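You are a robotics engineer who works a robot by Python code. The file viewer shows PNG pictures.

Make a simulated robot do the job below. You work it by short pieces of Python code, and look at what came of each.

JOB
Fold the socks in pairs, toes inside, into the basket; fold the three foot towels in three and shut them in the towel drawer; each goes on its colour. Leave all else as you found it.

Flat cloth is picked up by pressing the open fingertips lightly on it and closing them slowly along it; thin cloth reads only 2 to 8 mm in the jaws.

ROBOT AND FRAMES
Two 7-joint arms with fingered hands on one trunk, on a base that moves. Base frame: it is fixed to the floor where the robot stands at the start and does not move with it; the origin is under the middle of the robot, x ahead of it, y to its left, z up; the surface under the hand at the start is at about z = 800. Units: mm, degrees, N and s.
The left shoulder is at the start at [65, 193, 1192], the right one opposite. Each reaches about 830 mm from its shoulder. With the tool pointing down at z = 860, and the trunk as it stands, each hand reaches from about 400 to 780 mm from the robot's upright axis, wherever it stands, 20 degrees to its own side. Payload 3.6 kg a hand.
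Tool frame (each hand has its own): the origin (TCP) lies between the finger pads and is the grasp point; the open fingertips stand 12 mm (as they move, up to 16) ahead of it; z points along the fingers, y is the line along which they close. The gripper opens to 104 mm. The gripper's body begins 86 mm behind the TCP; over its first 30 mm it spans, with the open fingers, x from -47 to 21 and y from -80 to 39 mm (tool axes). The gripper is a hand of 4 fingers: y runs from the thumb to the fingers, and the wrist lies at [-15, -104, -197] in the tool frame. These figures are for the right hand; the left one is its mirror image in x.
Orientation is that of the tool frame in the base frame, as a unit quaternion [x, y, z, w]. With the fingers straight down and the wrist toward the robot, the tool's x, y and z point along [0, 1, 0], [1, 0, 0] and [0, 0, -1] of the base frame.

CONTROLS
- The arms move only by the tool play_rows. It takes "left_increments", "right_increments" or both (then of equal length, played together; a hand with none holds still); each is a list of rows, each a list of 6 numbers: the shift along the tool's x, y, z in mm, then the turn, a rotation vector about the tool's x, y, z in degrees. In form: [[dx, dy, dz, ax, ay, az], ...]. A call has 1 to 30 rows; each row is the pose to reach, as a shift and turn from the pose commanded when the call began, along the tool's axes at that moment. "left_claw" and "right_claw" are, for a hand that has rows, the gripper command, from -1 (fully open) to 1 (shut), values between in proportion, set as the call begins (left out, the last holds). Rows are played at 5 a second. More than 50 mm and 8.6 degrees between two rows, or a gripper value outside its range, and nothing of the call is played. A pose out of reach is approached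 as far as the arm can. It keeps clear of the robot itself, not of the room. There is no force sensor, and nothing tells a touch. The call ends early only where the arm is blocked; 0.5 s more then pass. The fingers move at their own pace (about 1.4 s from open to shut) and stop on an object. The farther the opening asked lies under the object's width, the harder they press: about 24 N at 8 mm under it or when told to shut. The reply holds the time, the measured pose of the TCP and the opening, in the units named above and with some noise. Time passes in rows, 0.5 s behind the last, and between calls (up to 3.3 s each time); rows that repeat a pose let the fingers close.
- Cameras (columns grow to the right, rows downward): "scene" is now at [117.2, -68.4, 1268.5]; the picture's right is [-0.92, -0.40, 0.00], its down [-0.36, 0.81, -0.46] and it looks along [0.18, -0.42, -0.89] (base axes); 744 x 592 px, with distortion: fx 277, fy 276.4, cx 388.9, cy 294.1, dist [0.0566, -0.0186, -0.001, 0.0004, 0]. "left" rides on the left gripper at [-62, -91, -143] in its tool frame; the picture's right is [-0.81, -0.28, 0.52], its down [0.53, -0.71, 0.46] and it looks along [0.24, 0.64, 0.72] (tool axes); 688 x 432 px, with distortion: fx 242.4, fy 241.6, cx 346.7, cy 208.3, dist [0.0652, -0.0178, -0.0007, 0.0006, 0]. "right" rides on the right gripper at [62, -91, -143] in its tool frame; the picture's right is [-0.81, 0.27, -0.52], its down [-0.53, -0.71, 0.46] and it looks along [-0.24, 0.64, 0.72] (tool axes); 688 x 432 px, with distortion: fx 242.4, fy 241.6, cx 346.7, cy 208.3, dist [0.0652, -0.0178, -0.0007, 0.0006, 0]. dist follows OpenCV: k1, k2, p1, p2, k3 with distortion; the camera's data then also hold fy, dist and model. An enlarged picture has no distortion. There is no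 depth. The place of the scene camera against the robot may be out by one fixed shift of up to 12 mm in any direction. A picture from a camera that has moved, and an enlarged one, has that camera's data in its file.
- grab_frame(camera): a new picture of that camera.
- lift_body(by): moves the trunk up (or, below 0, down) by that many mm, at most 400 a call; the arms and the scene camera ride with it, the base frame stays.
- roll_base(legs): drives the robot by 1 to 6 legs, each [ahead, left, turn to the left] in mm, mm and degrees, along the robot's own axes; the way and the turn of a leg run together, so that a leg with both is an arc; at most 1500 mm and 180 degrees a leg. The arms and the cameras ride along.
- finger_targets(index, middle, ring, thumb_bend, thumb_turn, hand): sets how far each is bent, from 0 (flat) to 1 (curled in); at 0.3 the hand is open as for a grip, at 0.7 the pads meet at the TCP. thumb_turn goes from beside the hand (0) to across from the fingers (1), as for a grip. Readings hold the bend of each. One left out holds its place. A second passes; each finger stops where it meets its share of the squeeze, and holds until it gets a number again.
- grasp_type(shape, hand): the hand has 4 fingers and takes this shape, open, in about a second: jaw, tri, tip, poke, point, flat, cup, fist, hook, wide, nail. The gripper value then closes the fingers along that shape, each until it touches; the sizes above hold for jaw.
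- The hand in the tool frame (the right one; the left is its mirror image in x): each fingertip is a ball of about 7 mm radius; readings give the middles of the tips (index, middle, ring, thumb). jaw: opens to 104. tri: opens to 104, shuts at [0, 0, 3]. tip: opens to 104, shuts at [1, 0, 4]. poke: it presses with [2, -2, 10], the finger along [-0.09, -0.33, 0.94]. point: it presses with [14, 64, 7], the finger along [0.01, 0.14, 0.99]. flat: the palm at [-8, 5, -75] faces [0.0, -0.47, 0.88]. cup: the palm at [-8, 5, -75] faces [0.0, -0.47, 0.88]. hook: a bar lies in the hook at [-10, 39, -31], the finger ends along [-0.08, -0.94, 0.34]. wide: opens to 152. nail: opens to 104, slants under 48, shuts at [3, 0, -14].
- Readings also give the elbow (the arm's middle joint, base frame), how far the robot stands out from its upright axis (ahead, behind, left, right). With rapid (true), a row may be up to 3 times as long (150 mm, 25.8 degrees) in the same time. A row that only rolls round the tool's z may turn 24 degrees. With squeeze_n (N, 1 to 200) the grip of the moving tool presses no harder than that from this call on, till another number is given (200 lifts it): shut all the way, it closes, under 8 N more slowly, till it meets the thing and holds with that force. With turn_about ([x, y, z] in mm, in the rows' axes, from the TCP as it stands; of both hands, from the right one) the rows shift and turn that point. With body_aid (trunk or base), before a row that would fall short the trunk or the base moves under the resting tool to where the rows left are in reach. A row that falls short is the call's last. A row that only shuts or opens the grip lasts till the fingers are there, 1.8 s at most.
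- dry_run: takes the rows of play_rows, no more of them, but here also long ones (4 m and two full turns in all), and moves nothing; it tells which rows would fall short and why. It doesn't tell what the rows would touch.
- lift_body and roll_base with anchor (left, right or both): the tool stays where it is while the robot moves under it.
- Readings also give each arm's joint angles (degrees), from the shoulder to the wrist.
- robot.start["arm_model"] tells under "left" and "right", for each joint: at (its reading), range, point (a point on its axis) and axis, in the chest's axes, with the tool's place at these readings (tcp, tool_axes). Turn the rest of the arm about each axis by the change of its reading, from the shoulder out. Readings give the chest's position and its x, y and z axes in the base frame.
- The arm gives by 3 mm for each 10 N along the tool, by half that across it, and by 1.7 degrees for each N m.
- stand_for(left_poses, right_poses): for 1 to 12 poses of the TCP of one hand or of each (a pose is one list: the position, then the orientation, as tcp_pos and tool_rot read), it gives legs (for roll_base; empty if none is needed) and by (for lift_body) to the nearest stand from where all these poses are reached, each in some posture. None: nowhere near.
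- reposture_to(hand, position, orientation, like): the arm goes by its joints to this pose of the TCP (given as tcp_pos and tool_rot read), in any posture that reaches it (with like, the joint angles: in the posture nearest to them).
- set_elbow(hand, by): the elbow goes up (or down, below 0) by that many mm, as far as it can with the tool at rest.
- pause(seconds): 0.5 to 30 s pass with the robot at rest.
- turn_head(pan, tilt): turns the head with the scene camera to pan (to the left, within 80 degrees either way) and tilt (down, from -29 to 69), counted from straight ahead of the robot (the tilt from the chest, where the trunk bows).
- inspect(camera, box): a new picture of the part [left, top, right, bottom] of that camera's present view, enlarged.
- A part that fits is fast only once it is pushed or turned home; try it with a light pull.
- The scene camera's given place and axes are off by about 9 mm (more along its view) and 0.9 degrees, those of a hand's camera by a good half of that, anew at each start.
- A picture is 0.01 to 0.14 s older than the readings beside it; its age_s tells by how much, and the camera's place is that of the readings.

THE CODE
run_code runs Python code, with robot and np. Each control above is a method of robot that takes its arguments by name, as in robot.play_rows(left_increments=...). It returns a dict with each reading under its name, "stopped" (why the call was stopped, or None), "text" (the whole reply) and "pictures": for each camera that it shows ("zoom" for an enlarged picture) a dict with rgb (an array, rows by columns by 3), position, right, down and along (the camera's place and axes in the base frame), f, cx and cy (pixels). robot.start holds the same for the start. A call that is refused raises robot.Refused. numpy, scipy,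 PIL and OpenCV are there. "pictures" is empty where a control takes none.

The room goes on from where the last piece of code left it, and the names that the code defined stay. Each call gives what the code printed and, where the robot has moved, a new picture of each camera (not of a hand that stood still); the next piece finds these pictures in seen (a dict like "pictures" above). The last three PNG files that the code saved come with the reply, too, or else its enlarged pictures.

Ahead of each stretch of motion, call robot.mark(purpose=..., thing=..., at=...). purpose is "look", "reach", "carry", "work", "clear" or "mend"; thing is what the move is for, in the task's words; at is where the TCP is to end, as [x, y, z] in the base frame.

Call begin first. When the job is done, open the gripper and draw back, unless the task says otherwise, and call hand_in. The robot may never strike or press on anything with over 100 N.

Request:
begin()

```text
The code runs in /workdir/runs/start0.
time_s: 0.0
left_tcp_pos: [418.5, -31.4, 912.5]
left_tool_rot: [0.708, 0.707, 0.0, -0.001]
left_finger_gap: 103.6
left_shape: jaw
left_bend: [0.3, 0.3, 0.3, 0.3, 0.97]
left_fingertips: [[-6.4, 58.1, 2.7], [10.8, 58.7, 3.8], [27.6, 60.2, 0.2], [-0.2, -59.1, 2.7]]
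left_joint angles: [53.3, 2.6, -49.8, 123.6, -6.4, -115.1, 46.8]
left_elbow: [225.9, 183.5, 924.5]
right_tcp_pos: [279.8, -414.7, 833.0]
right_tool_rot: [0.707, 0.707, 0.0, 0.0]
right_finger_gap: 103.5
right_shape: jaw
right_bend: [0.3, 0.3, 0.3, 0.3, 0.97]
right_fingertips: [[5.5, 59.0, 3.1], [-11.3, 58.1, 4.2], [-28.0, 58.8, 0.3], [0.3, -59.3, 1.8]]
right_joint angles: [-57.6, 57.1, 50.3, 130.1, 47.5, -31.6, 25.0]
right_elbow: [-81.2, -466.6, 1154.7]
trunk travel left (down, up): [-424.0, 113.0]
robot x, y, heading: [1.8, -3.7, -0.2]
stands out: [495.0, 260.0, 262.0, 545.0]
chest position: [47.7, 0.4, 1201.3]
chest axes: [[0.8977, 0.0, -0.4407], [0.0, 1.0, 0.0], [0.4407, 0.0, 0.8977]]
head pan, tilt: [-66.3, 62.8]
at 0 s; pictures: scene, right, left
```

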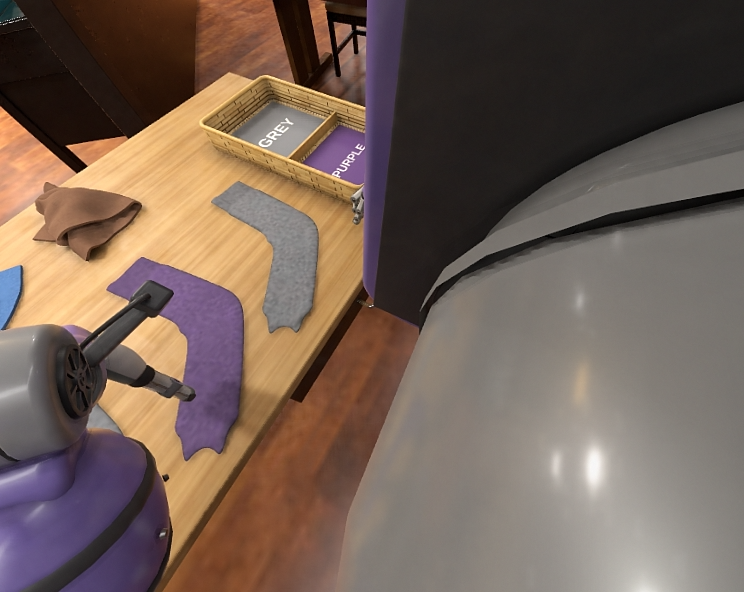

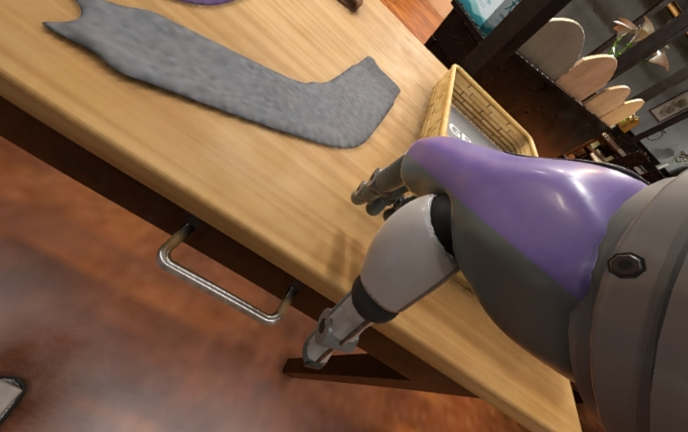

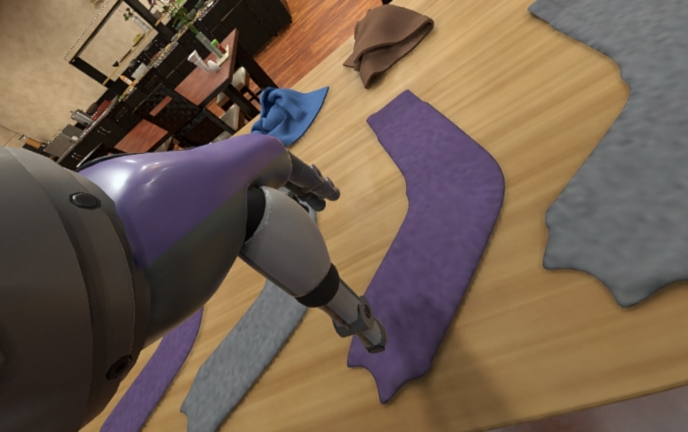

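```python
import json
s=robot.start
for k,v in s.items():
    if k not in('pictures','text'): print(k, v)
for k,p in s['pictures'].items():
    print(k,{a:b for a,b in p.items() if a!='rgb'})
print([m for m in dir(robot) if not m.startswith('_')])
robot.mark(purpose="look", thing="table with socks and towels", at=[418.5,-31.4,912.5])
r=robot.turn_head(pan=0,tilt=35)
print(r['text'])
```

```text
stopped None
time_s 0.0
left_tcp_pos [418.5, -31.4, 912.5]
left_tool_rot [0.708, 0.707, 0.0, -0.001]
left_finger_gap 103.6
left_shape jaw
left_bend [0.3, 0.3, 0.3, 0.3, 0.97]
left_fingertips [[-6.4, 58.1, 2.7], [10.8, 58.7, 3.8], [27.6, 60.2, 0.2], [-0.2, -59.1, 2.7]]
left_joint angles [53.3, 2.6, -49.8, 123.6, -6.4, -115.1, 46.8]
left_elbow [225.9, 183.5, 924.5]
right_tcp_pos [279.8, -414.7, 833.0]
right_tool_rot [0.707, 0.707, 0.0, 0.0]
right_finger_gap 103.5
right_shape jaw
right_bend [0.3, 0.3, 0.3, 0.3, 0.97]
right_fingertips [[5.5, 59.0, 3.1], [-11.3, 58.1, 4.2], [-28.0, 58.8, 0.3], [0.3, -59.3, 1.8]]
right_joint angles [-57.6, 57.1, 50.3, 130.1, 47.5, -31.6, 25.0]
right_elbow [-81.2, -466.6, 1154.7]
trunk travel left (down, up) [-424.0, 113.0]
robot x, y, heading [1.8, -3.7, -0.2]
stands out [495.0, 260.0, 262.0, 545.0]
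chest position [47.7, 0.4, 1201.3]
chest axes [[0.8977, 0.0, -0.4407], [0.0, 1.0, 0.0], [0.4407, 0.0, 0.8977]]
head pan, tilt [-66.3, 62.8]
arm_model {'left': {'at': [53.33, 2.62, -49.76, 123.56, -6.4, -115.08, 46.84], 'range': [[-66.0, 170.0], [-23.0, 147.0], [-147.0, 147.0], [2.0, 144.0], [-164.0, 164.0], [-115.0, 115.0], [-172.0, 172.0]], 'point': [[20.0, 124.6, 0.0], [20.0, 192.6, 0.0], [95.0, 196.9, -55.8], [282.0, 184.6, -171.7], [299.1, 112.6, -109.5], [279.9, -16.8, 36.2], [329.0, -16.8, 11.4]], 'axis': [[0.0, -1.0, 0.0], [0.5973, 0.0, 0.802], [-0.8012, -0.0457, 0.5966], [-0.4322, -0.6453, -0.6299], [0.0981, 0.6607, -0.7442], [-0.3296, -0.6841, -0.6507], [-0.8921, 0.0, 0.4519]], 'slides': [False, False, False, False, False, False, False], 'tcp': [460.6, -31.8, -94.9], 'tool_axes': [[0.0, 1.0, 0.0001], [0.8977, 0.0, 0.4405], [0.4405, 0.0001, -0.8977]]}, 'right': {'at': [-57.64, 57.13, 50.28, 130.11, 47.48, -31.56, 24.98], 'range': [[-66.0, 170.0], [-23.0, 147.0], [-147.0, 147.0], [2.0, 144.0], [-164.0, 164.0], [-115.0, 115.0], [-172.0, 172.0]], 'point': [[20.0, -124.6, 0.0], [20.0, -192.6, 0.0], [-22.9, -271.2, -27.2], [-97.2, -466.8, -96.3], [-0.9, -473.0, -102.8], [189.9, -429.5, -95.2], [239.0, -429.5, -120.1]], 'axis': [[0.0, -1.0, 0.0], [-0.5353, 0.0, 0.8447], [-0.4585, -0.8399, -0.2905], [0.0416, -0.3469, 0.937], [0.9743, 0.2219, 0.0388], [0.1913, -0.9061, 0.3773], [0.8925, 0.0006, -0.4511]], 'slides': [False, False, False, False, False, False, False], 'tcp': [370.6, -414.4, -226.2], 'tool_axes': [[-0.0009, 1.0, -0.0005], [0.8974, 0.001, 0.4413], [0.4413, 0.0, -0.8974]]}}
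scene {'position': array([ 117.2,  -68.4, 1268.5]), 'right': array([-0.9159, -0.4013,  0.    ]), 'down': array([-0.3569,  0.8146, -0.4572]), 'along': array([ 0.1835, -0.4188, -0.8894]), 'f': 277.0, 'cx': 388.9, 'cy': 294.1, 'fy': 276.4, 'dist': array([ 0.0566, -0.0186, -0.001 ,  0.0004,  0.    ]), 'model': 'radial', 'age_s': 0.04}
right {'position': array([ 188.5, -352.1,  977.4]), 'right': array([ 0.2756, -0.8103,  0.517 ]), 'down': array([-0.7134, -0.533 , -0.4548]), 'along': array([ 0.6442, -0.2435, -0.725 ]), 'f': 242.4, 'cx': 346.7, 'cy': 208.3, 'fy': 241.6, 'dist': array([ 0.0652, -0.0178, -0.0007,  0.0006,  0.    ]), 'model': 'radial', 'age_s': 0.023}
left {'position': array([ 329.4,  -93.2, 1053.8]), 'right': array([-0.2775, -0.8096, -0.5173]), 'down': array([-0.7123,  0.5347, -0.4545]), 'along': array([ 0.6445,  0.2424, -0.7251]), 'f': 242.4, 'cx': 346.7, 'cy': 208.3, 'fy': 241.6, 'dist': array([ 0.0652, -0.0178, -0.0007,  0.0006,  0.    ]), 'model': 'radial', 'age_s': 0.03}
['Refused', 'start']
time_s: 1.8
left_tcp_pos: [418.5, -31.4, 912.5]
left_tool_rot: [0.708, 0.707, 0.0, -0.001]
left_finger_gap: 103.6
left_shape: jaw
left_bend: [0.3, 0.3, 0.3, 0.3, 0.97]
left_fingertips: [[-6.4, 58.1, 2.7], [10.8, 58.7, 3.8], [27.6, 60.2, 0.2], [-0.2, -59.1, 2.7]]
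left_joint angles: [53.3, 2.6, -49.8, 123.6, -6.4, -115.1, 46.8]
left_elbow: [225.9, 183.5, 924.5]
right_tcp_pos: [279.8, -414.7, 833.0]
right_tool_rot: [0.707, 0.707, 0.0, 0.0]
right_finger_gap: 103.5
right_shape: jaw
right_bend: [0.3, 0.3, 0.3, 0.3, 0.97]
right_fingertips: [[5.5, 59.0, 3.1], [-11.3, 58.1, 4.2], [-28.0, 58.8, 0.3], [0.3, -59.3, 1.8]]
right_joint angles: [-57.6, 57.1, 50.3, 130.1, 47.5, -31.6, 25.0]
right_elbow: [-81.2, -466.6, 1154.7]
trunk travel left (down, up): [-424.0, 113.0]
robot x, y, heading: [1.8, -3.7, -0.2]
stands out: [495.0, 260.0, 262.0, 545.0]
chest position: [47.7, 0.4, 1201.3]
chest axes: [[0.8977, 0.0, -0.4407], [0.0, 1.0, 0.0], [0.4407, 0.0, 0.8977]]
head pan, tilt: [0.0, 35.0]
at 2 s; pictures: scene
```

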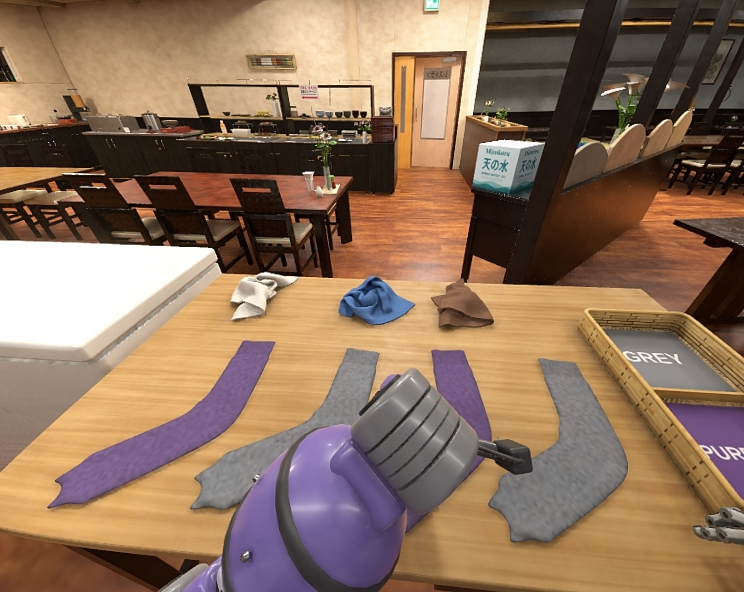

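```python
import cv2, numpy as np
from PIL import Image
from scipy.spatial.transform import Rotation as R
np.set_printoptions(precision=1,suppress=True,linewidth=160)
def ray(p,u,v):
    K=np.array([[p['f'],0,p['cx']],[0,p.get('fy',p['f']),p['cy']],[0,0,1.]])
    d=p.get('dist',None)
    if d is None: d=np.zeros(5)
    n=cv2.undistortPointsIter(np.array([[[u,v]]],float),K,np.array(d,float),None,None,(3,100,1e-9))[0,0]
    w=np.array(p['right'])*n[0]+np.array(p['down'])*n[1]+np.array(p['along'])
    return w/np.linalg.norm(w)
def hit(p,u,v,z):
    w=ray(p,u,v); o=np.array(p['position'])
    return o+w*(z-o[2])/w[2]
def proj(p,X):
    X=np.atleast_2d(np.array(X,float))-np.array(p['position'])
    c=np.stack([X@np.array(p['right']),X@np.array(p['down']),X@np.array(p['along'])],1)
    x=c[:,0]/c[:,2];y=c[:,1]/c[:,2]
    d=p.get('dist',None)
    if d is None: d=np.zeros(5)
    k1,k2,p1,p2,k3=d
    r2=x*x+y*y
    s=1+k1*r2+k2*r2*r2+k3*r2**3
    xd=x*s+2*p1*x*y+p2*(r2+2*x*x); yd=y*s+p1*(r2+2*y*y)+2*p2*x*y
    uv=np.stack([p['f']*xd+p['cx'],p.get('fy',p['f'])*yd+p['cy']],1)
    bad=(c[:,2]<=0)|(r2>3.5)
    uv[bad]=-1e4
    return uv
def tri(obs):
    A=np.zeros((3,3));b=np.zeros(3)
    for p,u,v in obs:
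        w=ray(p,u,v);M=np.eye(3)-np.outer(w,w);A+=M;b+=M@np.array(p['position'])
    X=np.linalg.solve(A,b)
    return X,[float(np.linalg.norm(np.cross(X-np.array(p['position']),ray(p,u,v)))) for p,u,v in obs]
def save(a,n): Image.fromarray(np.asarray(a).astype(np.uint8)).save(n)
S0=robot.start['pictures']
A0=seen['scene']
print({a:b for a,b in A0.items() if a!='rgb'})
z1=robot.inspect(camera='scene',box=[200,250,520,350])['pictures']['zoom']
print({a:b for a,b in z1.items() if a!='rgb'}, z1['rgb'].shape)
```

```text
{'position': array([ 195.6,    0.1, 1313.8]), 'right': array([ 0., -1.,  0.]), 'down': array([-0.6, -0. , -0.8]), 'along': array([ 0.8,  0. , -0.6]), 'f': 277.0, 'cx': 388.9, 'cy': 294.1, 'fy': 276.4, 'dist': array([ 0.1, -0. , -0. ,  0. ,  0. ]), 'model': 'radial', 'age_s': 0.035}
{'position': array([ 195.6,    0.1, 1313.8]), 'right': array([ 0., -1.,  0.]), 'down': array([-0.6, -0. , -0.8]), 'along': array([ 0.8,  0. , -0.6]), 'f': 655.0, 'cx': 437.5, 'cy': 280.9, 'age_s': 0.035} (590, 744, 3)
at 2 s; pictures: 004_zoom.png
```

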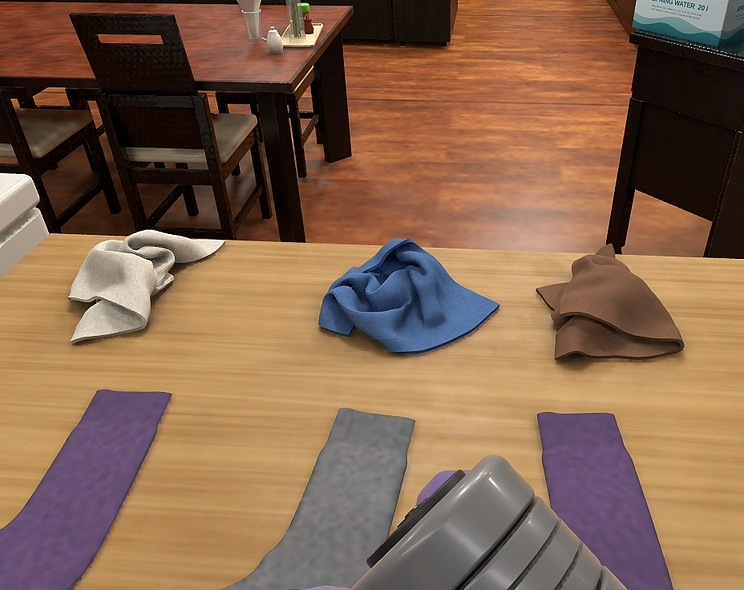

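```python
np.set_printoptions(precision=3,suppress=True,linewidth=160)
robot.mark(purpose="look", thing="towel drawer", at=[418.5,-31.4,912.5])
r=robot.turn_head(pan=50,tilt=45)
A1=r['pictures']['scene']; save(A1['rgb'],'a1.png')
print({a:b for a,b in A1.items() if a!='rgb'})
r=robot.turn_head(pan=-30,tilt=50)
A2=r['pictures']['scene']
print({a:b for a,b in A2.items() if a!='rgb'})
```

```text
Traceback (most recent call last):
  File "code3", line 5, in <module>
    A1=r['pictures']['scene']; save(A1['rgb'],'a1.png')
       ~~~~~~~~~~~~~^^^^^^^^^
KeyError: 'scene'
at 3 s; pictures: scene
```

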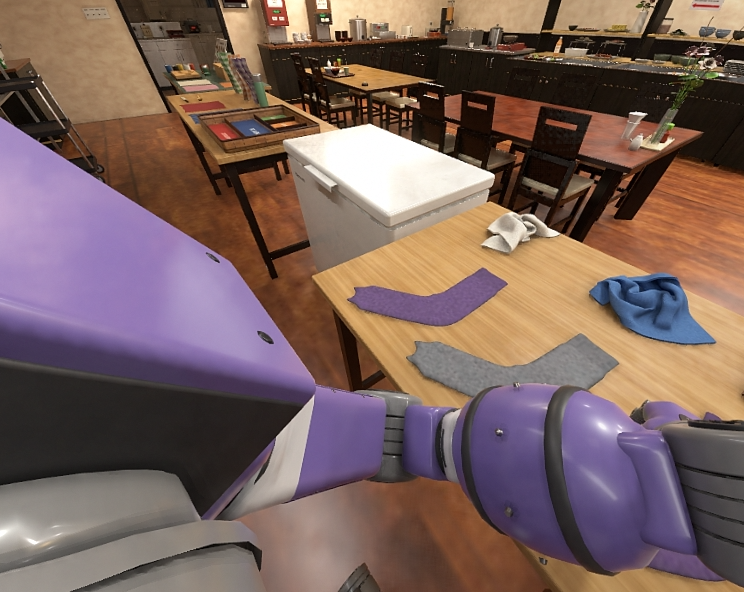

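```python
A1=seen['scene']
def pic(c='scene'): return robot.grab_frame(camera=c)['pictures'][c]
r=robot.turn_head(pan=-25,tilt=52)
A2=pic()
print({a:b for a,b in A2.items() if a!='rgb'})
# table height from common features
print('grey R cuff corners')
print(tri([(S0['scene'],238,181),(A0,575,362),(S0['right'],400,91)]))
print(tri([(S0['scene'],212,202),(A0,539,359),(S0['right'],369,56)]))
print(tri([(S0['scene'],141,257),(A0,463,350),(S0['left'],408,90)]))
print(tri([(S0['scene'],107,289),(A0,432,350),(S0['left'],367,120)]))
print(tri([(S0['scene'],186,461),(S0['left'],386,403)]))
```

```text
{'position': array([ 169.1,  -38.2, 1284.1]), 'right': array([-0.423, -0.906,  0.   ]), 'down': array([-0.715,  0.334, -0.615]), 'along': array([ 0.557, -0.26 , -0.789]), 'f': 277.0, 'cx': 388.9, 'cy': 294.1, 'fy': 276.4, 'dist': array([ 0.057, -0.019, -0.001,  0.   ,  0.   ]), 'model': 'radial', 'age_s': 0.037}
grey R cuff corners
(array([ 646.075, -423.224,  806.202]), [8.68487966514557, 7.985225320913045, 2.489258463521649])
(array([ 651.597, -344.471,  811.063]), [9.284630256132672, 6.976111644436299, 2.636296134513931])
(array([ 641.855, -164.463,  842.018]), [5.7981303575829966, 5.0272432404740535, 3.9214047317496616])
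(array([644.149, -95.116, 840.766]), [8.165443349320402, 3.8542996942915586, 5.205462794774688])
(array([345.818,  39.475, 821.768]), [24.767748475741868, 24.767748475741808])
at 5 s; pictures: scene
```

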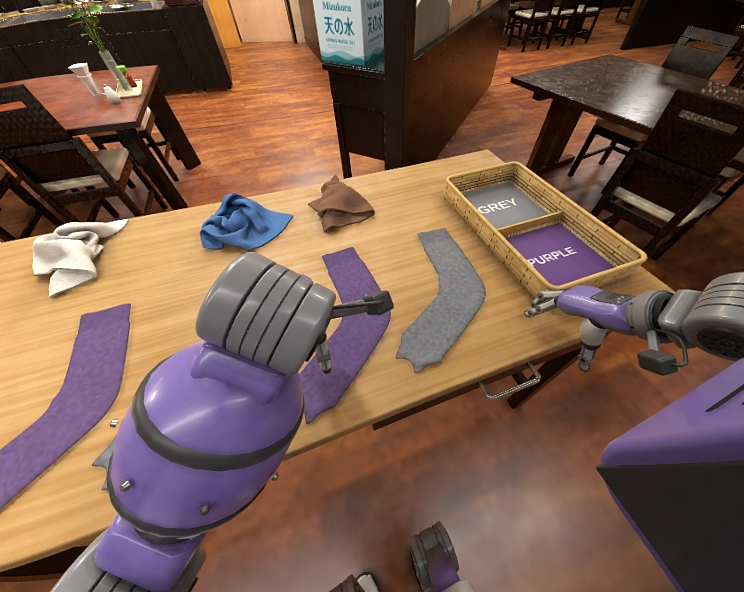

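```python
def zoom(c,box,name=None):
    z=robot.inspect(camera=c,box=[int(b) for b in box])['pictures']['zoom']
    return z
Z1=zoom('scene',[350,280,630,480])
Z2=zoom('scene',[420,140,660,330])
Z3=zoom('scene',[280,200,520,440])
```

```text
at 5 s; pictures: 010_zoom.png, 011_zoom.png, 012_zoom.png
```

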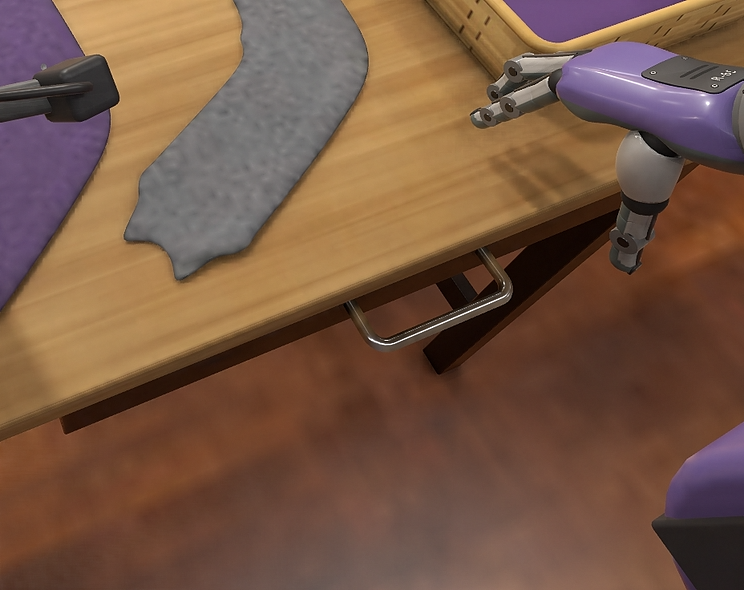

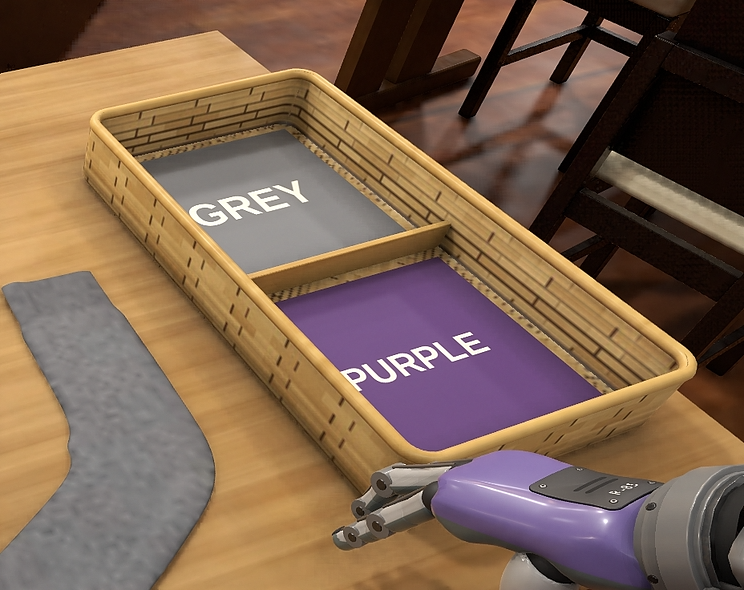

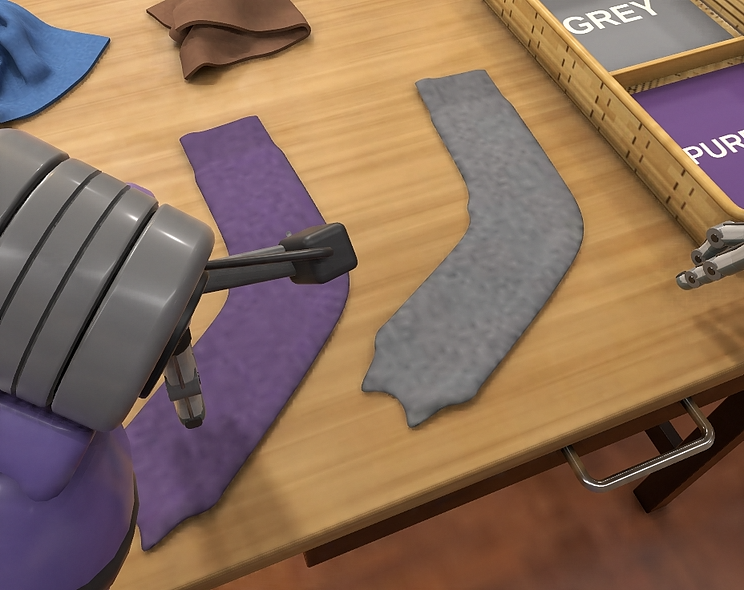

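```python
def ortho(p,z=800,x0=250,x1=1000,y0=-850,y1=650,s=0.8,grid=True):
    # image: up=+x, left=+y
    W=int((y1-y0)*s);H=int((x1-x0)*s)
    yy=y1-(np.arange(W)+.5)/s; xx=x1-(np.arange(H)+.5)/s
    X,Y=np.meshgrid(xx,yy,indexing='ij')
    uv=proj(p,np.stack([X.ravel(),Y.ravel(),np.full(X.size,z)],1)).astype(np.float32)
    im=cv2.remap(np.ascontiguousarray(p['rgb']),uv[:,0].reshape(H,W),uv[:,1].reshape(H,W),cv2.INTER_CUBIC)
    if grid: im=addgrid(im,x0,x1,y0,y1,s,100 if grid is True else grid)
    return im
def addgrid(im,x0,x1,y0,y1,s,st=100):
    im=im.copy(); ov=im.copy()
    for x in range(int(np.ceil(x0/st)*st),int(x1)+1,st):
        v=int((x1-x)*s); cv2.line(ov,(0,v),(im.shape[1],v),(255,255,255),1)
    for y in range(int(np.ceil(y0/st)*st),int(y1)+1,st):
        u=int((y1-y)*s); cv2.line(ov,(u,0),(u,im.shape[0]),(255,255,255),1)
    im=cv2.addWeighted(im,.7,ov,.3,0)
    for x in range(int(np.ceil(x0/st)*st),int(x1)+1,st):
        v=int((x1-x)*s); cv2.putText(im,str(x),(2,v-2),0,.4,(255,255,0),1)
    for y in range(int(np.ceil(y0/st)*st),int(y1)+1,st):
        u=int((y1-y)*s); cv2.putText(im,str(y),(u+2,12),0,.4,(255,255,0),1)
    return im
save(np.vstack([ortho(A0),ortho(A2)]),'o1.png')
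save(np.vstack([ortho(S0['left']),ortho(S0['right'])]),'o2.png')
save(np.vstack([ortho(A1),ortho(S0['scene'])]),'o3.png')
```

```text
at 5 s; pictures: o1.png, o2.png, o3.png
```

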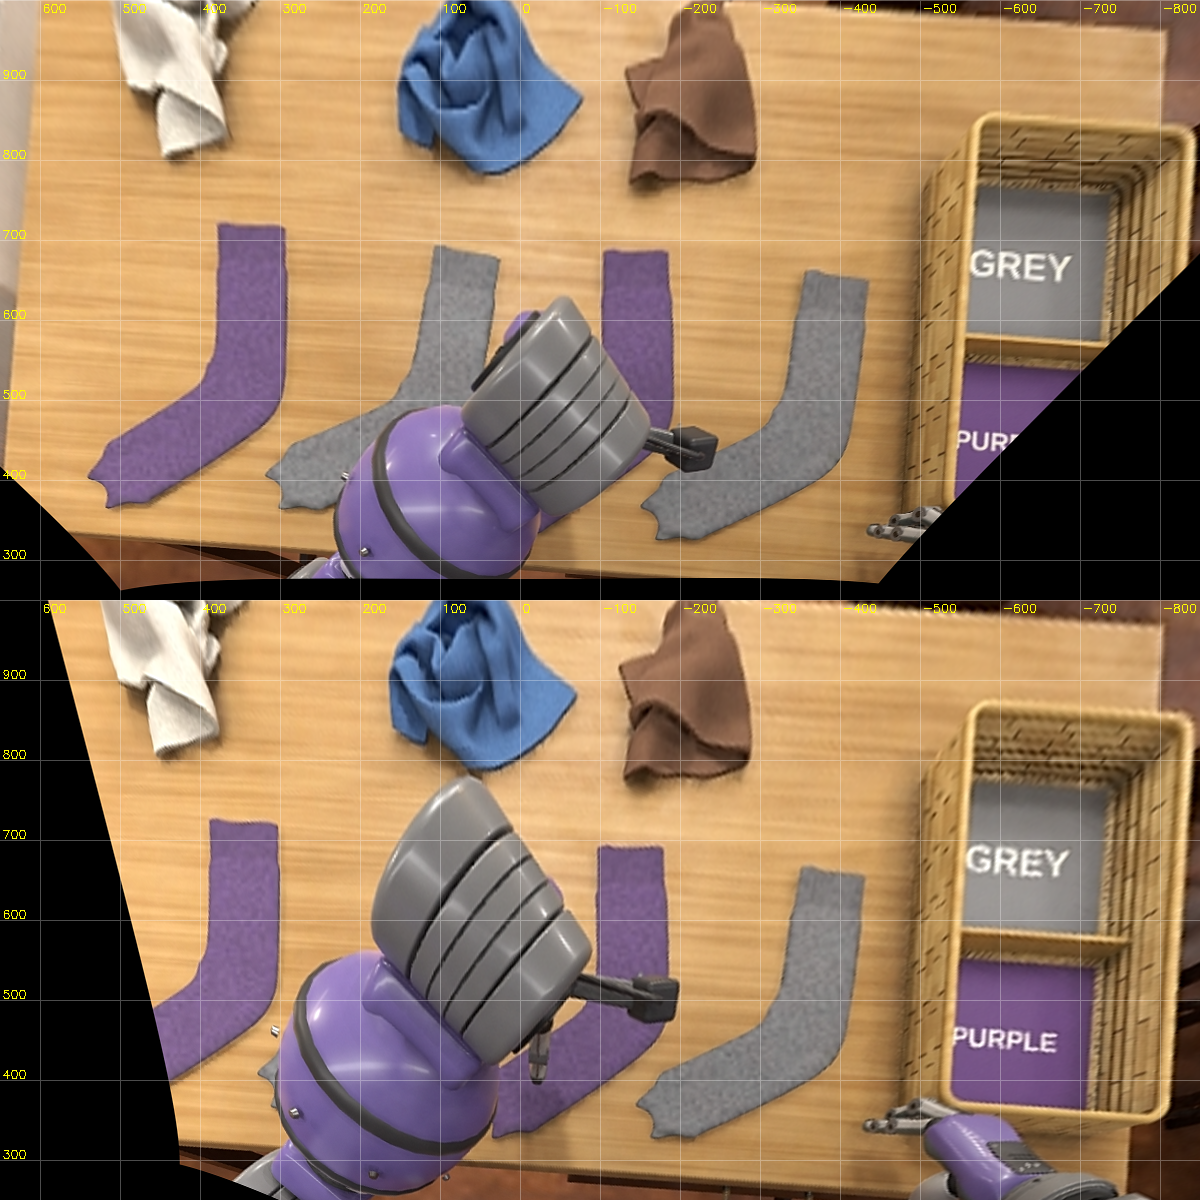

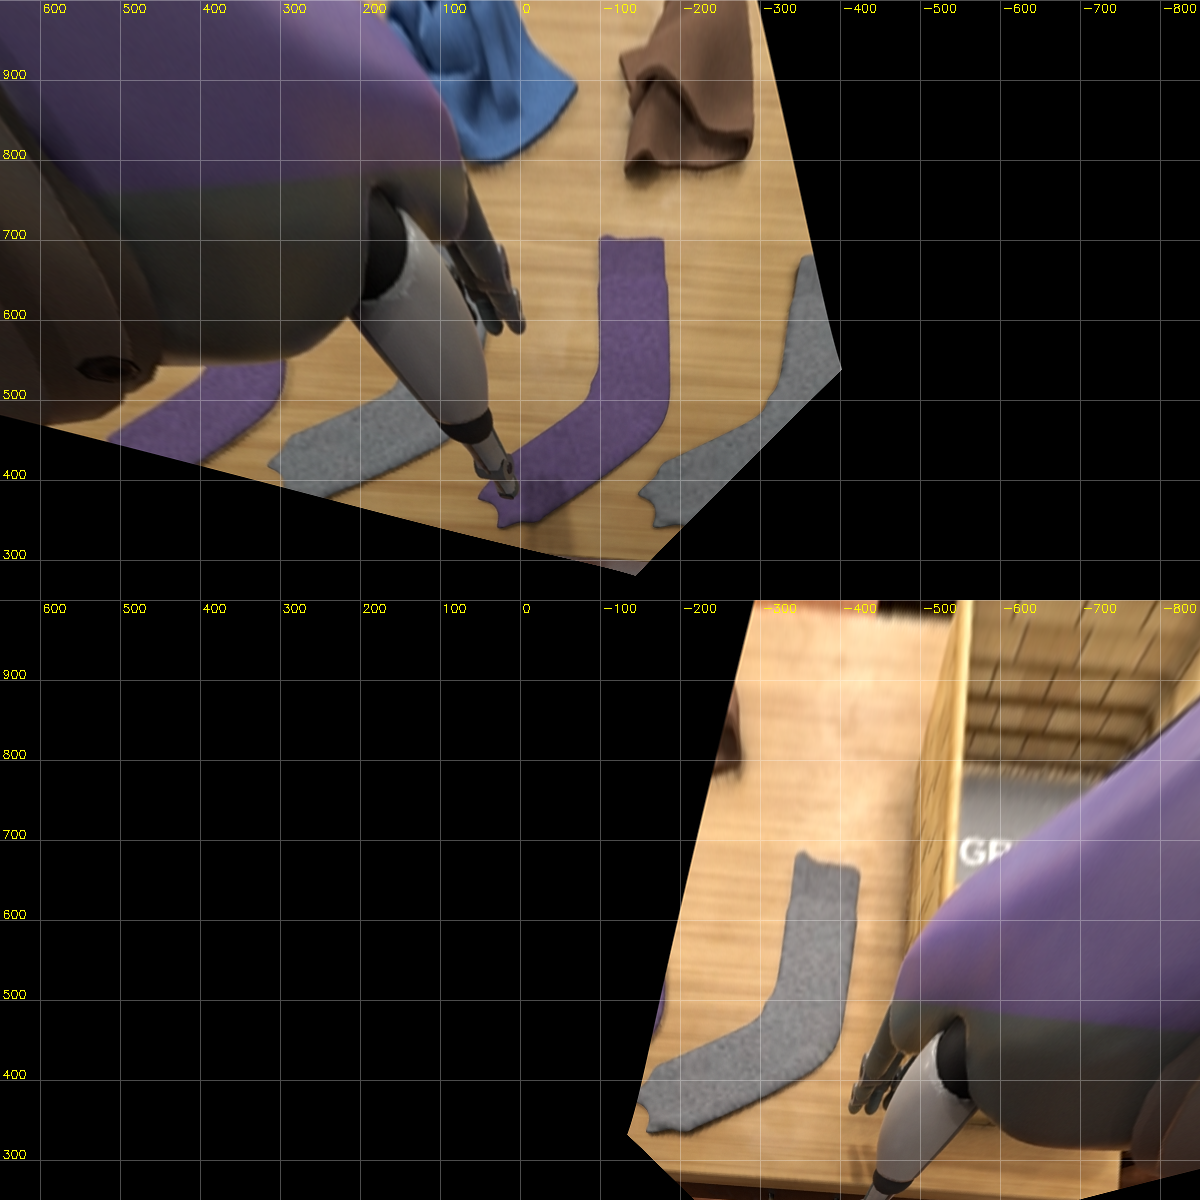

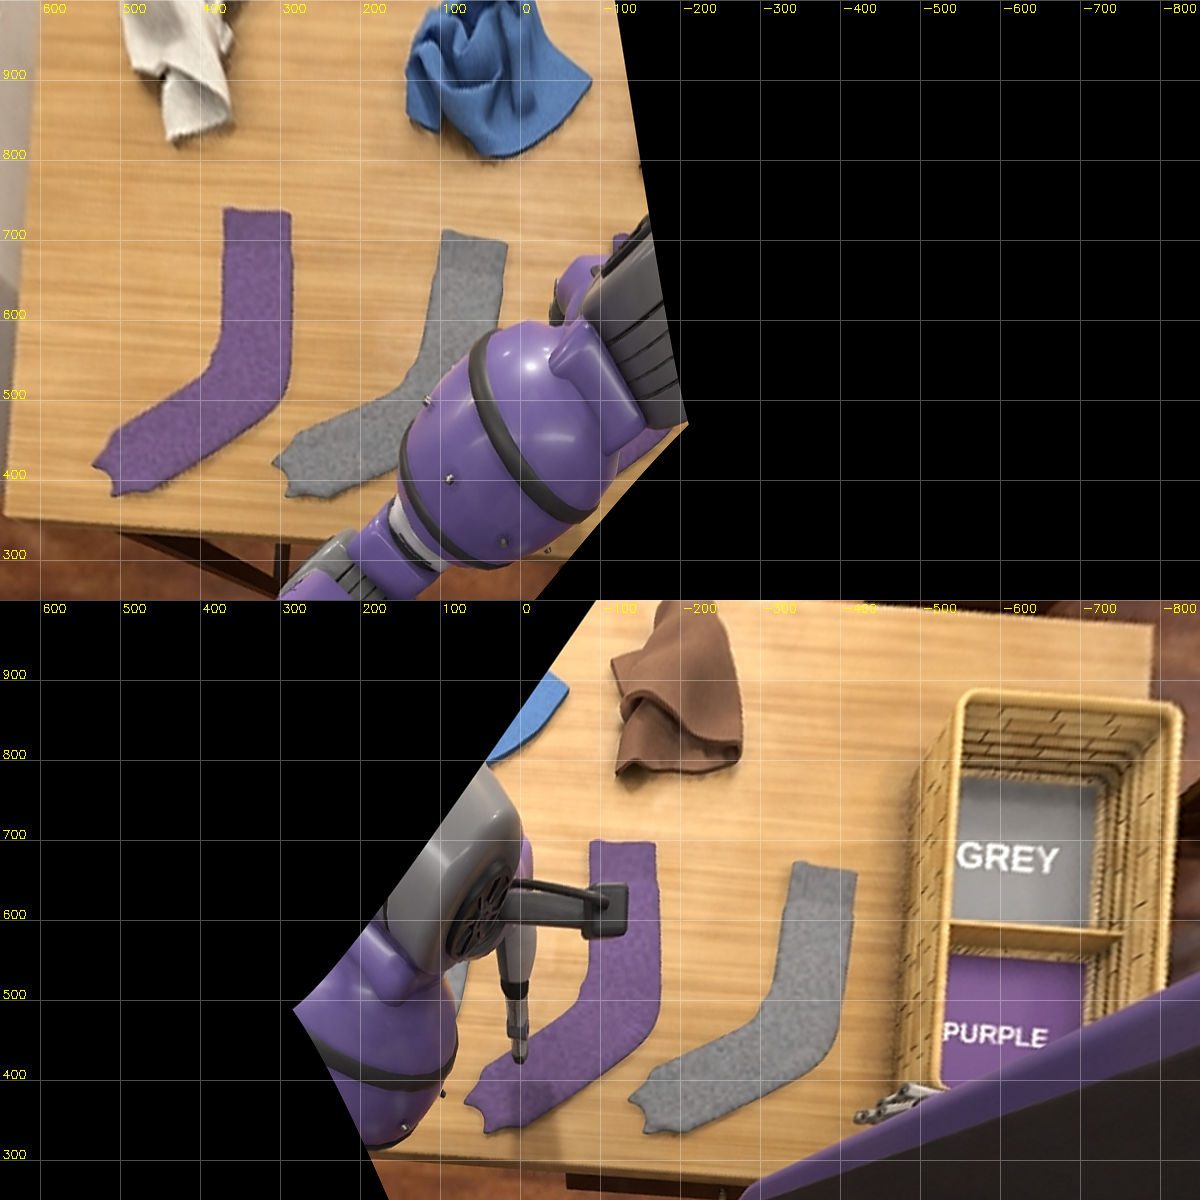

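```python
last=r
def pose(r,h): return np.array(r[h+'_tcp_pos'],float),R.from_quat(r[h+'_tool_rot'])
def tips(r,h):
    p,q=pose(r,h); return p+q.apply(np.array(r[h+'_fingertips']))
def draw(p,X,col=(255,0,0),rad=None):
    im=np.ascontiguousarray(p['rgb']).copy()
    for x,(u,v) in zip(np.atleast_2d(X),proj(p,X)):
        d=np.linalg.norm(x-p['position'])
        if abs(u)<5000: cv2.circle(im,(int(u*16),int(v*16)),int(16*(rad or 7*p['f']/d)),col,1,cv2.LINE_AA,4)
    return im
ZR=zoom('right',[270,150,470,390]); ZL=zoom('left',[250,140,450,380])
ZS=zoom('scene',[500,280,620,390]); ZS2=zoom('scene',[280,320,380,420])
save(np.vstack([draw(ZR,tips(r,'right')),draw(ZL,tips(r,'left'))]),'c1.png')
save(np.hstack([draw(ZS,tips(r,'right')),draw(ZS2,tips(r,'left'))]),'c2.png')
print(ZR['rgb'].shape,ZS['rgb'].shape)
print(proj(ZR,tips(r,'right')),proj(ZL,tips(r,'left')),proj(ZS,tips(r,'right')),proj(ZS2,tips(r,'left')))
```

```text
(433, 688, 3) (590, 744, 3)
[[325.907  87.133]
 [351.174 107.814]
 [382.208 121.029]
 [251.207 348.953]] [[314.886 104.54 ]
 [287.842 123.892]
 [256.344 136.498]
 [390.028 372.122]] [[189.388 169.286]
 [225.498 156.867]
 [263.321 133.734]
 [457.377 436.501]] [[ 259.233 -116.192]
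 [ 199.606  -94.741]
 [ 135.146  -85.68 ]
 [ 362.616  243.794]]
at 5 s; pictures: c1.png, c2.png
```

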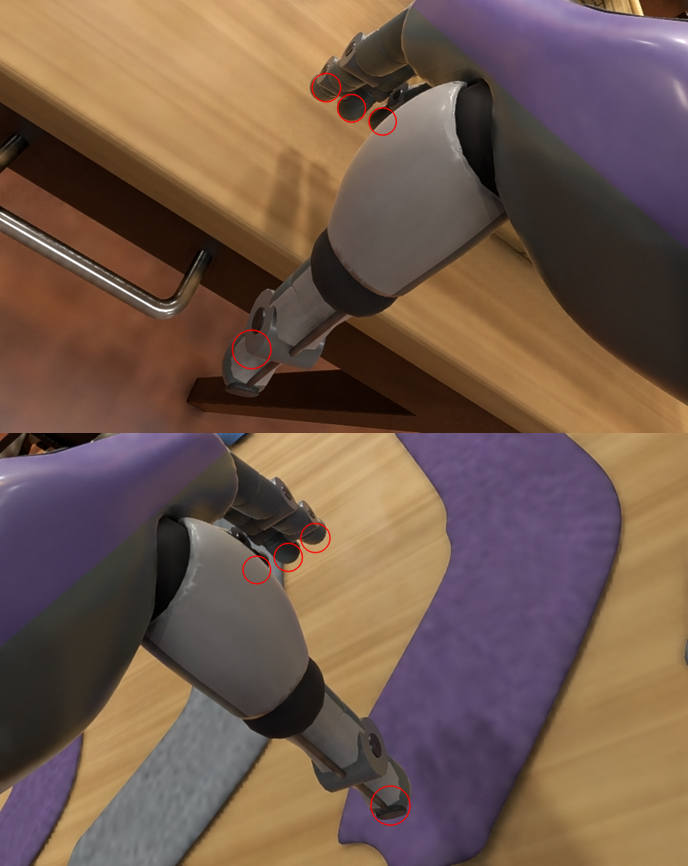

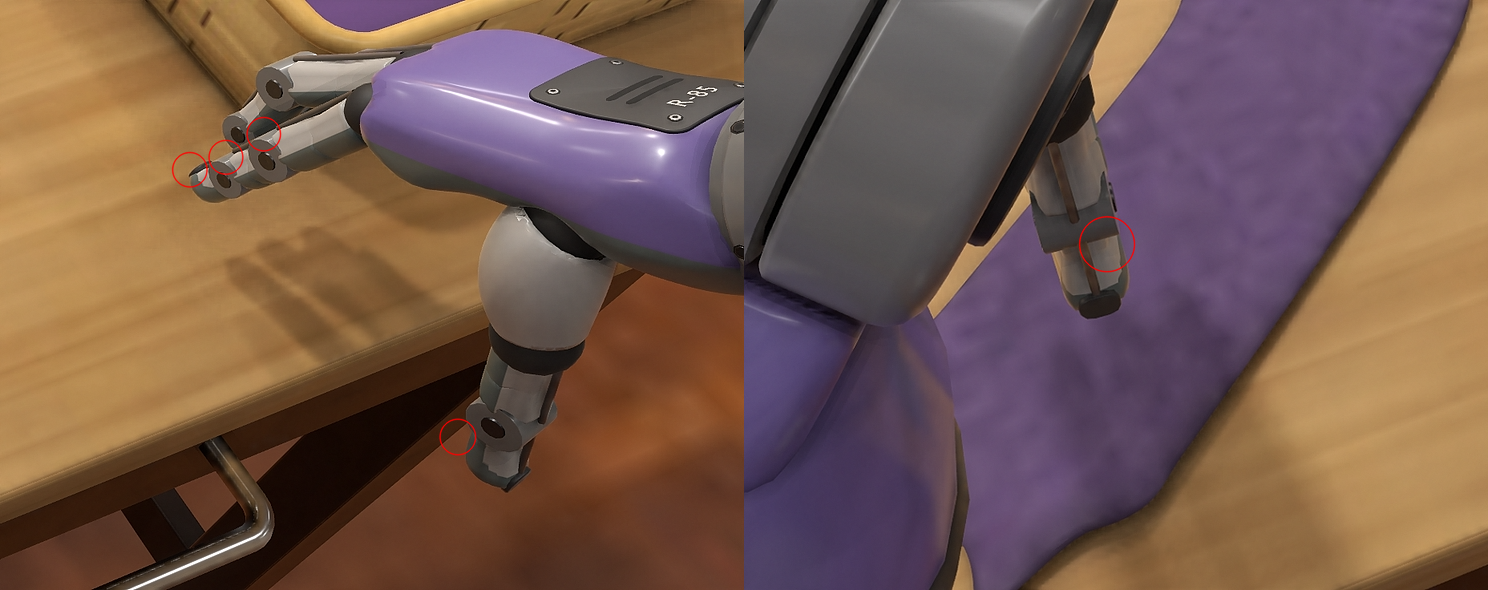

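```python
from scipy.optimize import least_squares
def chan(im):
    im=im.astype(np.float32); s=im.sum(2)+1
    return cv2.GaussianBlur((im[...,0]-im[...,2])/s,(0,0),1.0)
feat={'g2a':(667,-352),'g2b':(655,-431),'g2t':(350,-160),'g2i':(490,-310),'p2a':(693,-97),'p2b':(693,-178),'p1a':(725,388),'p1b':(720,303),'blue':(882,-70),'p2t':(350,45),'g1t':(385,310),'p1t':(385,530),'g1a':(693,107),'g1b':(676,25)}
pics={'A0':A0,'A1':A1,'A2':A2,'S':S0['scene'],'L':S0['left'],'R':S0['right']}
vis={'g2a':['A2','A0','S','R'],'g2b':['A2','A0','S','R'],'g2t':['A2','S','R','L'],'g2i':['A2','A0','S','R','L'],'p2a':['A2','A0','S','L'],'p2b':['A2','A0','S','L'],'p1a':['A2','A0','A1'],'p1b':['A2','A0','A1'],'blue':['A2','A0','A1','S','L'],'p2t':['S','L'],'g1t':['A0','A1'],'p1t':['A0','A1'],'g1a':['A0','A1'],'g1b':['A0','A1']}
obs=[];tiles=[]
for f,(x,y) in feat.items():
    ref=vis[f][0]; s=2;h=28;H=58
    T=ortho(pics[ref],803,x-h,x+h,y-h,y+h,s,False); row=[]
    for k in vis[f]:
        I=ortho(pics[k],803,x-H,x+H,y-H,y+H,s,False)
        m=cv2.matchTemplate(chan(I),chan(T),cv2.TM_CCOEFF_NORMED)
        _,mx,_,(u,v)=cv2.minMaxLoc(m)
        xx=x+(H-h)-v/s; yy=y+(H-h)-u/s
        uv=proj(pics[k],[xx,yy,803])[0]
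        print(f,k,round(mx,2),xx-x,yy-y)
        if mx>.88: obs.append((f,k,uv))
```

```text
g2a A2 1.0 0.0 0.0
g2a A0 1.0 -4.0 -5.0
g2a S 1.0 6.0 10.0
g2a R 0.97 9.0 5.0
g2b A2 1.0 0.0 0.0
g2b A0 1.0 -5.0 -4.5
g2b S 1.0 4.5 9.5
g2b R 0.97 3.0 5.0
g2t A2 1.0 0.0 0.0
g2t S 1.0 5.5 9.5
g2t R 0.63 6.0 -7.0
g2t L 0.99 13.5 -2.0
g2i A2 1.0 0.0 0.0
g2i A0 1.0 -3.0 -5.0
g2i S 1.0 5.0 9.5
g2i R 1.0 3.5 2.0
g2i L 0.99 11.5 2.0
p2a A2 1.0 0.0 0.0
p2a A0 1.0 -5.0 -7.0
p2a S 0.99 6.5 10.5
p2a L 1.0 10.5 -1.5
p2b A2 1.0 0.0 0.0
p2b A0 1.0 -4.5 -6.0
p2b S 0.99 6.0 9.5
p2b L 0.99 10.0 -1.0
p1a A2 1.0 0.0 0.0
p1a A0 1.0 -4.5 -10.5
p1a A1 0.99 13.5 -17.0
p1b A2 1.0 0.0 0.0
p1b A0 1.0 -4.0 -8.5
p1b A1 1.0 13.5 -15.0
blue A2 1.0 0.0 0.0
blue A0 1.0 -4.5 -6.0
blue A1 1.0 17.5 -18.5
blue S 0.99 5.5 9.0
blue L 1.0 8.0 -1.5
p2t S 1.0 0.0 0.0
p2t L 0.97 7.0 -17.5
g1t A0 1.0 0.0 0.0
g1t A1 0.99 14.5 -7.5
p1t A0 1.0 0.0 0.0
p1t A1 0.99 14.5 -6.5
g1a A0 1.0 0.0 0.0
g1a A1 1.0 19.0 -9.5
g1b A0 1.0 0.0 0.0
g1b A1 1.0 18.5 -10.0
at 5 s; pictures: none, as the robot has not moved
```

```python
camof={'A0':'scene','A1':'scene','A2':'scene','S':'scene','L':'left','R':'right'}
def corr(p,cam,P,heading=0):
    i={'scene':0,'left':6,'right':12}[cam]
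    M=np.stack([p['right'],p['down'],p['along']],1).astype(float)
    q=dict(p)
    q['position']=np.array(p['position'])+M@P[i:i+3]
    if cam=='scene': q['position']=q['position']+R.from_euler('z',heading,degrees=True).apply(P[18:21])
    M2=M@R.from_rotvec(np.radians(P[i+3:i+6])).as_matrix()
    q['right'],q['down'],q['along']=M2.T
    return q
tr,tl=tips(r,'right'),tips(r,'left')
kobs=[(ZR,'right',tr[0],(324,82),3),(ZR,'right',tr[1],(350,105),4),(ZR,'right',tr[3],(243,376),4),
      (ZL,'left',tl[0],(312,100),3),(ZL,'left',tl[1],(287,119),3),(ZL,'left',tl[3],(392,367),4),
      (ZS,'scene',tr[0],(208,184),4),(ZS,'scene',tr[3],(497,468),5),(ZS2,'scene',tl[3],(348,290),7)]
fn=list(feat)
def res(x):
    P=x[:21];zt=x[21];F=x[22:].reshape(-1,2);o=[]
    cp={k:corr(pics[k],camof[k],P) for k in pics}
    for f,k,uv in obs:
        o+=list((proj(cp[k],[*F[fn.index(f)],zt+3])[0]-uv)/0.6)
    for p,c,X,uv,sg in kobs:
        o+=list((proj(corr(p,c,P),X)[0]-np.array(uv))/sg)
    o+=list(P/np.array([6,6,8,.6,.6,.6, 3,3,4,.4,.4,.4, 3,3,4,.4,.4,.4, 6,6,6]))
    o.append((zt-800)/10)
    return np.array(o)
x0=np.r_[np.zeros(21),800,np.array([feat[f] for f in fn]).ravel()]
sol=least_squares(res,x0,loss='soft_l1')
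CP=sol.x[:21];print(CP.reshape(-1,3),sol.x[21]);print(res(sol.x).round(1))
C=np.linalg.inv(sol.jac.T@sol.jac);print(np.sqrt(np.diag(C))[:22])
print(dict(zip(fn,sol.x[22:].reshape(-1,2).round(0).tolist())))
```

```text
[[-5.46  -3.463 17.402]
 [ 0.199 -0.336  0.046]
 [-0.345  1.423  0.116]
 [-0.095  0.396  0.142]
 [ 0.943 -0.578 11.835]
 [-0.158  0.238  0.368]
 [-4.674 -5.867  2.529]] 793.1903515559658
[-0.5 -0.2 -0.3 -0.2  0.1  0.  -0.3  1.5  0.   0.3  0.   0.1 -0.1  0.3  0.7 -0.3 -0.3  0.4  0.   0.1  0.1 -0.2  0.  -0.1  0.4  0.4 -0.3 -0.4 -0.  -0.8  0.1
  0.  -0.5 -0.1 -0.7 -0.6  0.3 -0.3  0.5  0.3 -0.1 -0.1  0.1 -0.2  0.  -0.1  0.1  0.4  0.4  0.  -0.2 -0.1 -0.3 -0.3 -0.4  0.2  0.1  0.1  0.5  0.1  0.2  0.2
  0.7  0.3 -0.1  0.1 -0.3  0.3 -0.2 -0.5  0.1  0.1 -0.  -0.  -0.1 -0.1 -0.   0.2  0.1 -0.2 -0.4  0.2  0.3 -0.1 -0.2  0.   0.   0.  -0.  -0.  -0.3  1.3  0.
  0.6  0.1 -1.   0.2  0.3 -0.5  0.5 -0.8 -0.1  1.7  0.7 -0.2 -0.5  0.5 -1.4 -0.9 -0.6  2.2  0.3 -0.6  0.1 -0.1  0.5  0.  -0.2  1.   0.4  0.3 -0.2  3.  -0.4
  0.6  0.9 -0.8 -1.   0.4 -0.7]
[1.395 1.826 1.903 0.15  0.098 0.097 1.192 1.159 1.627 0.2   0.235 0.176 1.334 1.739 3.077 0.316 0.332 0.339 1.87  1.66  2.777 2.91 ]
{'g2a': [680.0, -355.0], 'g2b': [667.0, -434.0], 'g2t': [362.0, -164.0], 'g2i': [502.0, -313.0], 'p2a': [706.0, -100.0], 'p2b': [706.0, -182.0], 'p1a': [738.0, 386.0], 'p1b': [733.0, 301.0], 'blue': [896.0, -73.0], 'p2t': [356.0, 30.0], 'g1t': [399.0, 315.0], 'p1t': [398.0, 538.0], 'g1a': [710.0, 111.0], 'g1b': [693.0, 29.0]}
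at 5 s; pictures: none, as the robot has not moved
```

```python
ZT=795.
def cal(p,cam='scene'):
    return corr(p,cam,CP,last['robot x, y, heading'][2])
o1=ortho(cal(A1),ZT+3,280,1080,0,700,1.2,50); o2=ortho(cal(A2),ZT+3,280,1080,-800,0,1.2,50)
save(o1,'o1.png');save(o2,'o2.png')
AM=robot.start['arm_model']
def chest(r): return np.array(r['chest position'],float),np.array(r['chest axes'],float).T
def fk(h,q,ch):
    m=AM[h];Rm=np.eye(3);t=np.zeros(3);pts=[]
    for i in range(7):
        a=np.array(m['axis'][i]);a=a/np.linalg.norm(a);p=np.array(m['point'][i])
        pts.append(Rm@p+t)
        Ri=R.from_rotvec(a*np.radians(q[i]-m['at'][i])).as_matrix()
        t=Rm@(p-Ri@p)+t;Rm=Rm@Ri
    c,M=ch
    return c+M@(Rm@np.array(m['tcp'])+t), R.from_matrix(M@Rm@np.array(m['tool_axes']).T), c+np.array(pts)@M.T
def ik(h,p,q,ch,q0,w=0.02):
    rg=np.array(AM[h]['range']);q0=np.clip(q0,rg[:,0]+.5,rg[:,1]-.5)
    def f(x):
        a,b,_=fk(h,x,ch)
        return np.r_[a-p,200*(b*q.inv()).as_rotvec(),w*(x-q0)]
    s=least_squares(f,q0,bounds=(rg[:,0],rg[:,1]))
    return s.x,np.linalg.norm(s.fun[:6])
def Q(yaw,pitch=0,roll=0):
    # tool z down, tool y (thumb->fingers) along heading yaw; pitch>0 leans the fingers forward (along y)
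    return R.from_euler('z',yaw,degrees=True)*R.from_matrix(np.array([[0,1,0],[1,0,0],[0,0,-1.]]).T)*R.from_euler('x',-pitch,degrees=True)*R.from_euler('y',roll,degrees=True)
print(Q(0,20).apply([0,0,1]))
ch=chest(last)
for h in('left','right'):
    a,b,pts=fk(h,last[h+'_joint angles'],ch);print(a,b.as_quat());print(pts.round(0), np.linalg.norm(pts[3]-pts[1]),np.linalg.norm(pts[5]-pts[3]))
```

```text
[ 0.342  0.    -0.94 ]
[418.932 -31.648 913.124] [ 0.708  0.707 -0.    -0.   ]
[[  66.  125. 1192.]
 [  66.  193. 1192.]
 [ 108.  197. 1109.]
 [ 225.  185.  923.]
 [ 268.  113.  971.]
 [ 315.  -17. 1110.]
 [ 348.  -17. 1067.]] 313.35006801310226 289.4624423464431
[ 280.815 -414.247  835.1  ] [0.707 0.707 0.    0.   ]
[[  66. -124. 1192.]
 [  66. -192. 1192.]
 [  15. -271. 1187.]
 [ -82. -466. 1158.]
 [   2. -473. 1109.]
 [ 176. -429. 1032.]
 [ 209. -429.  988.]] 313.360851674194 289.514051829796
at 5 s; pictures: o1.png, o2.png
```

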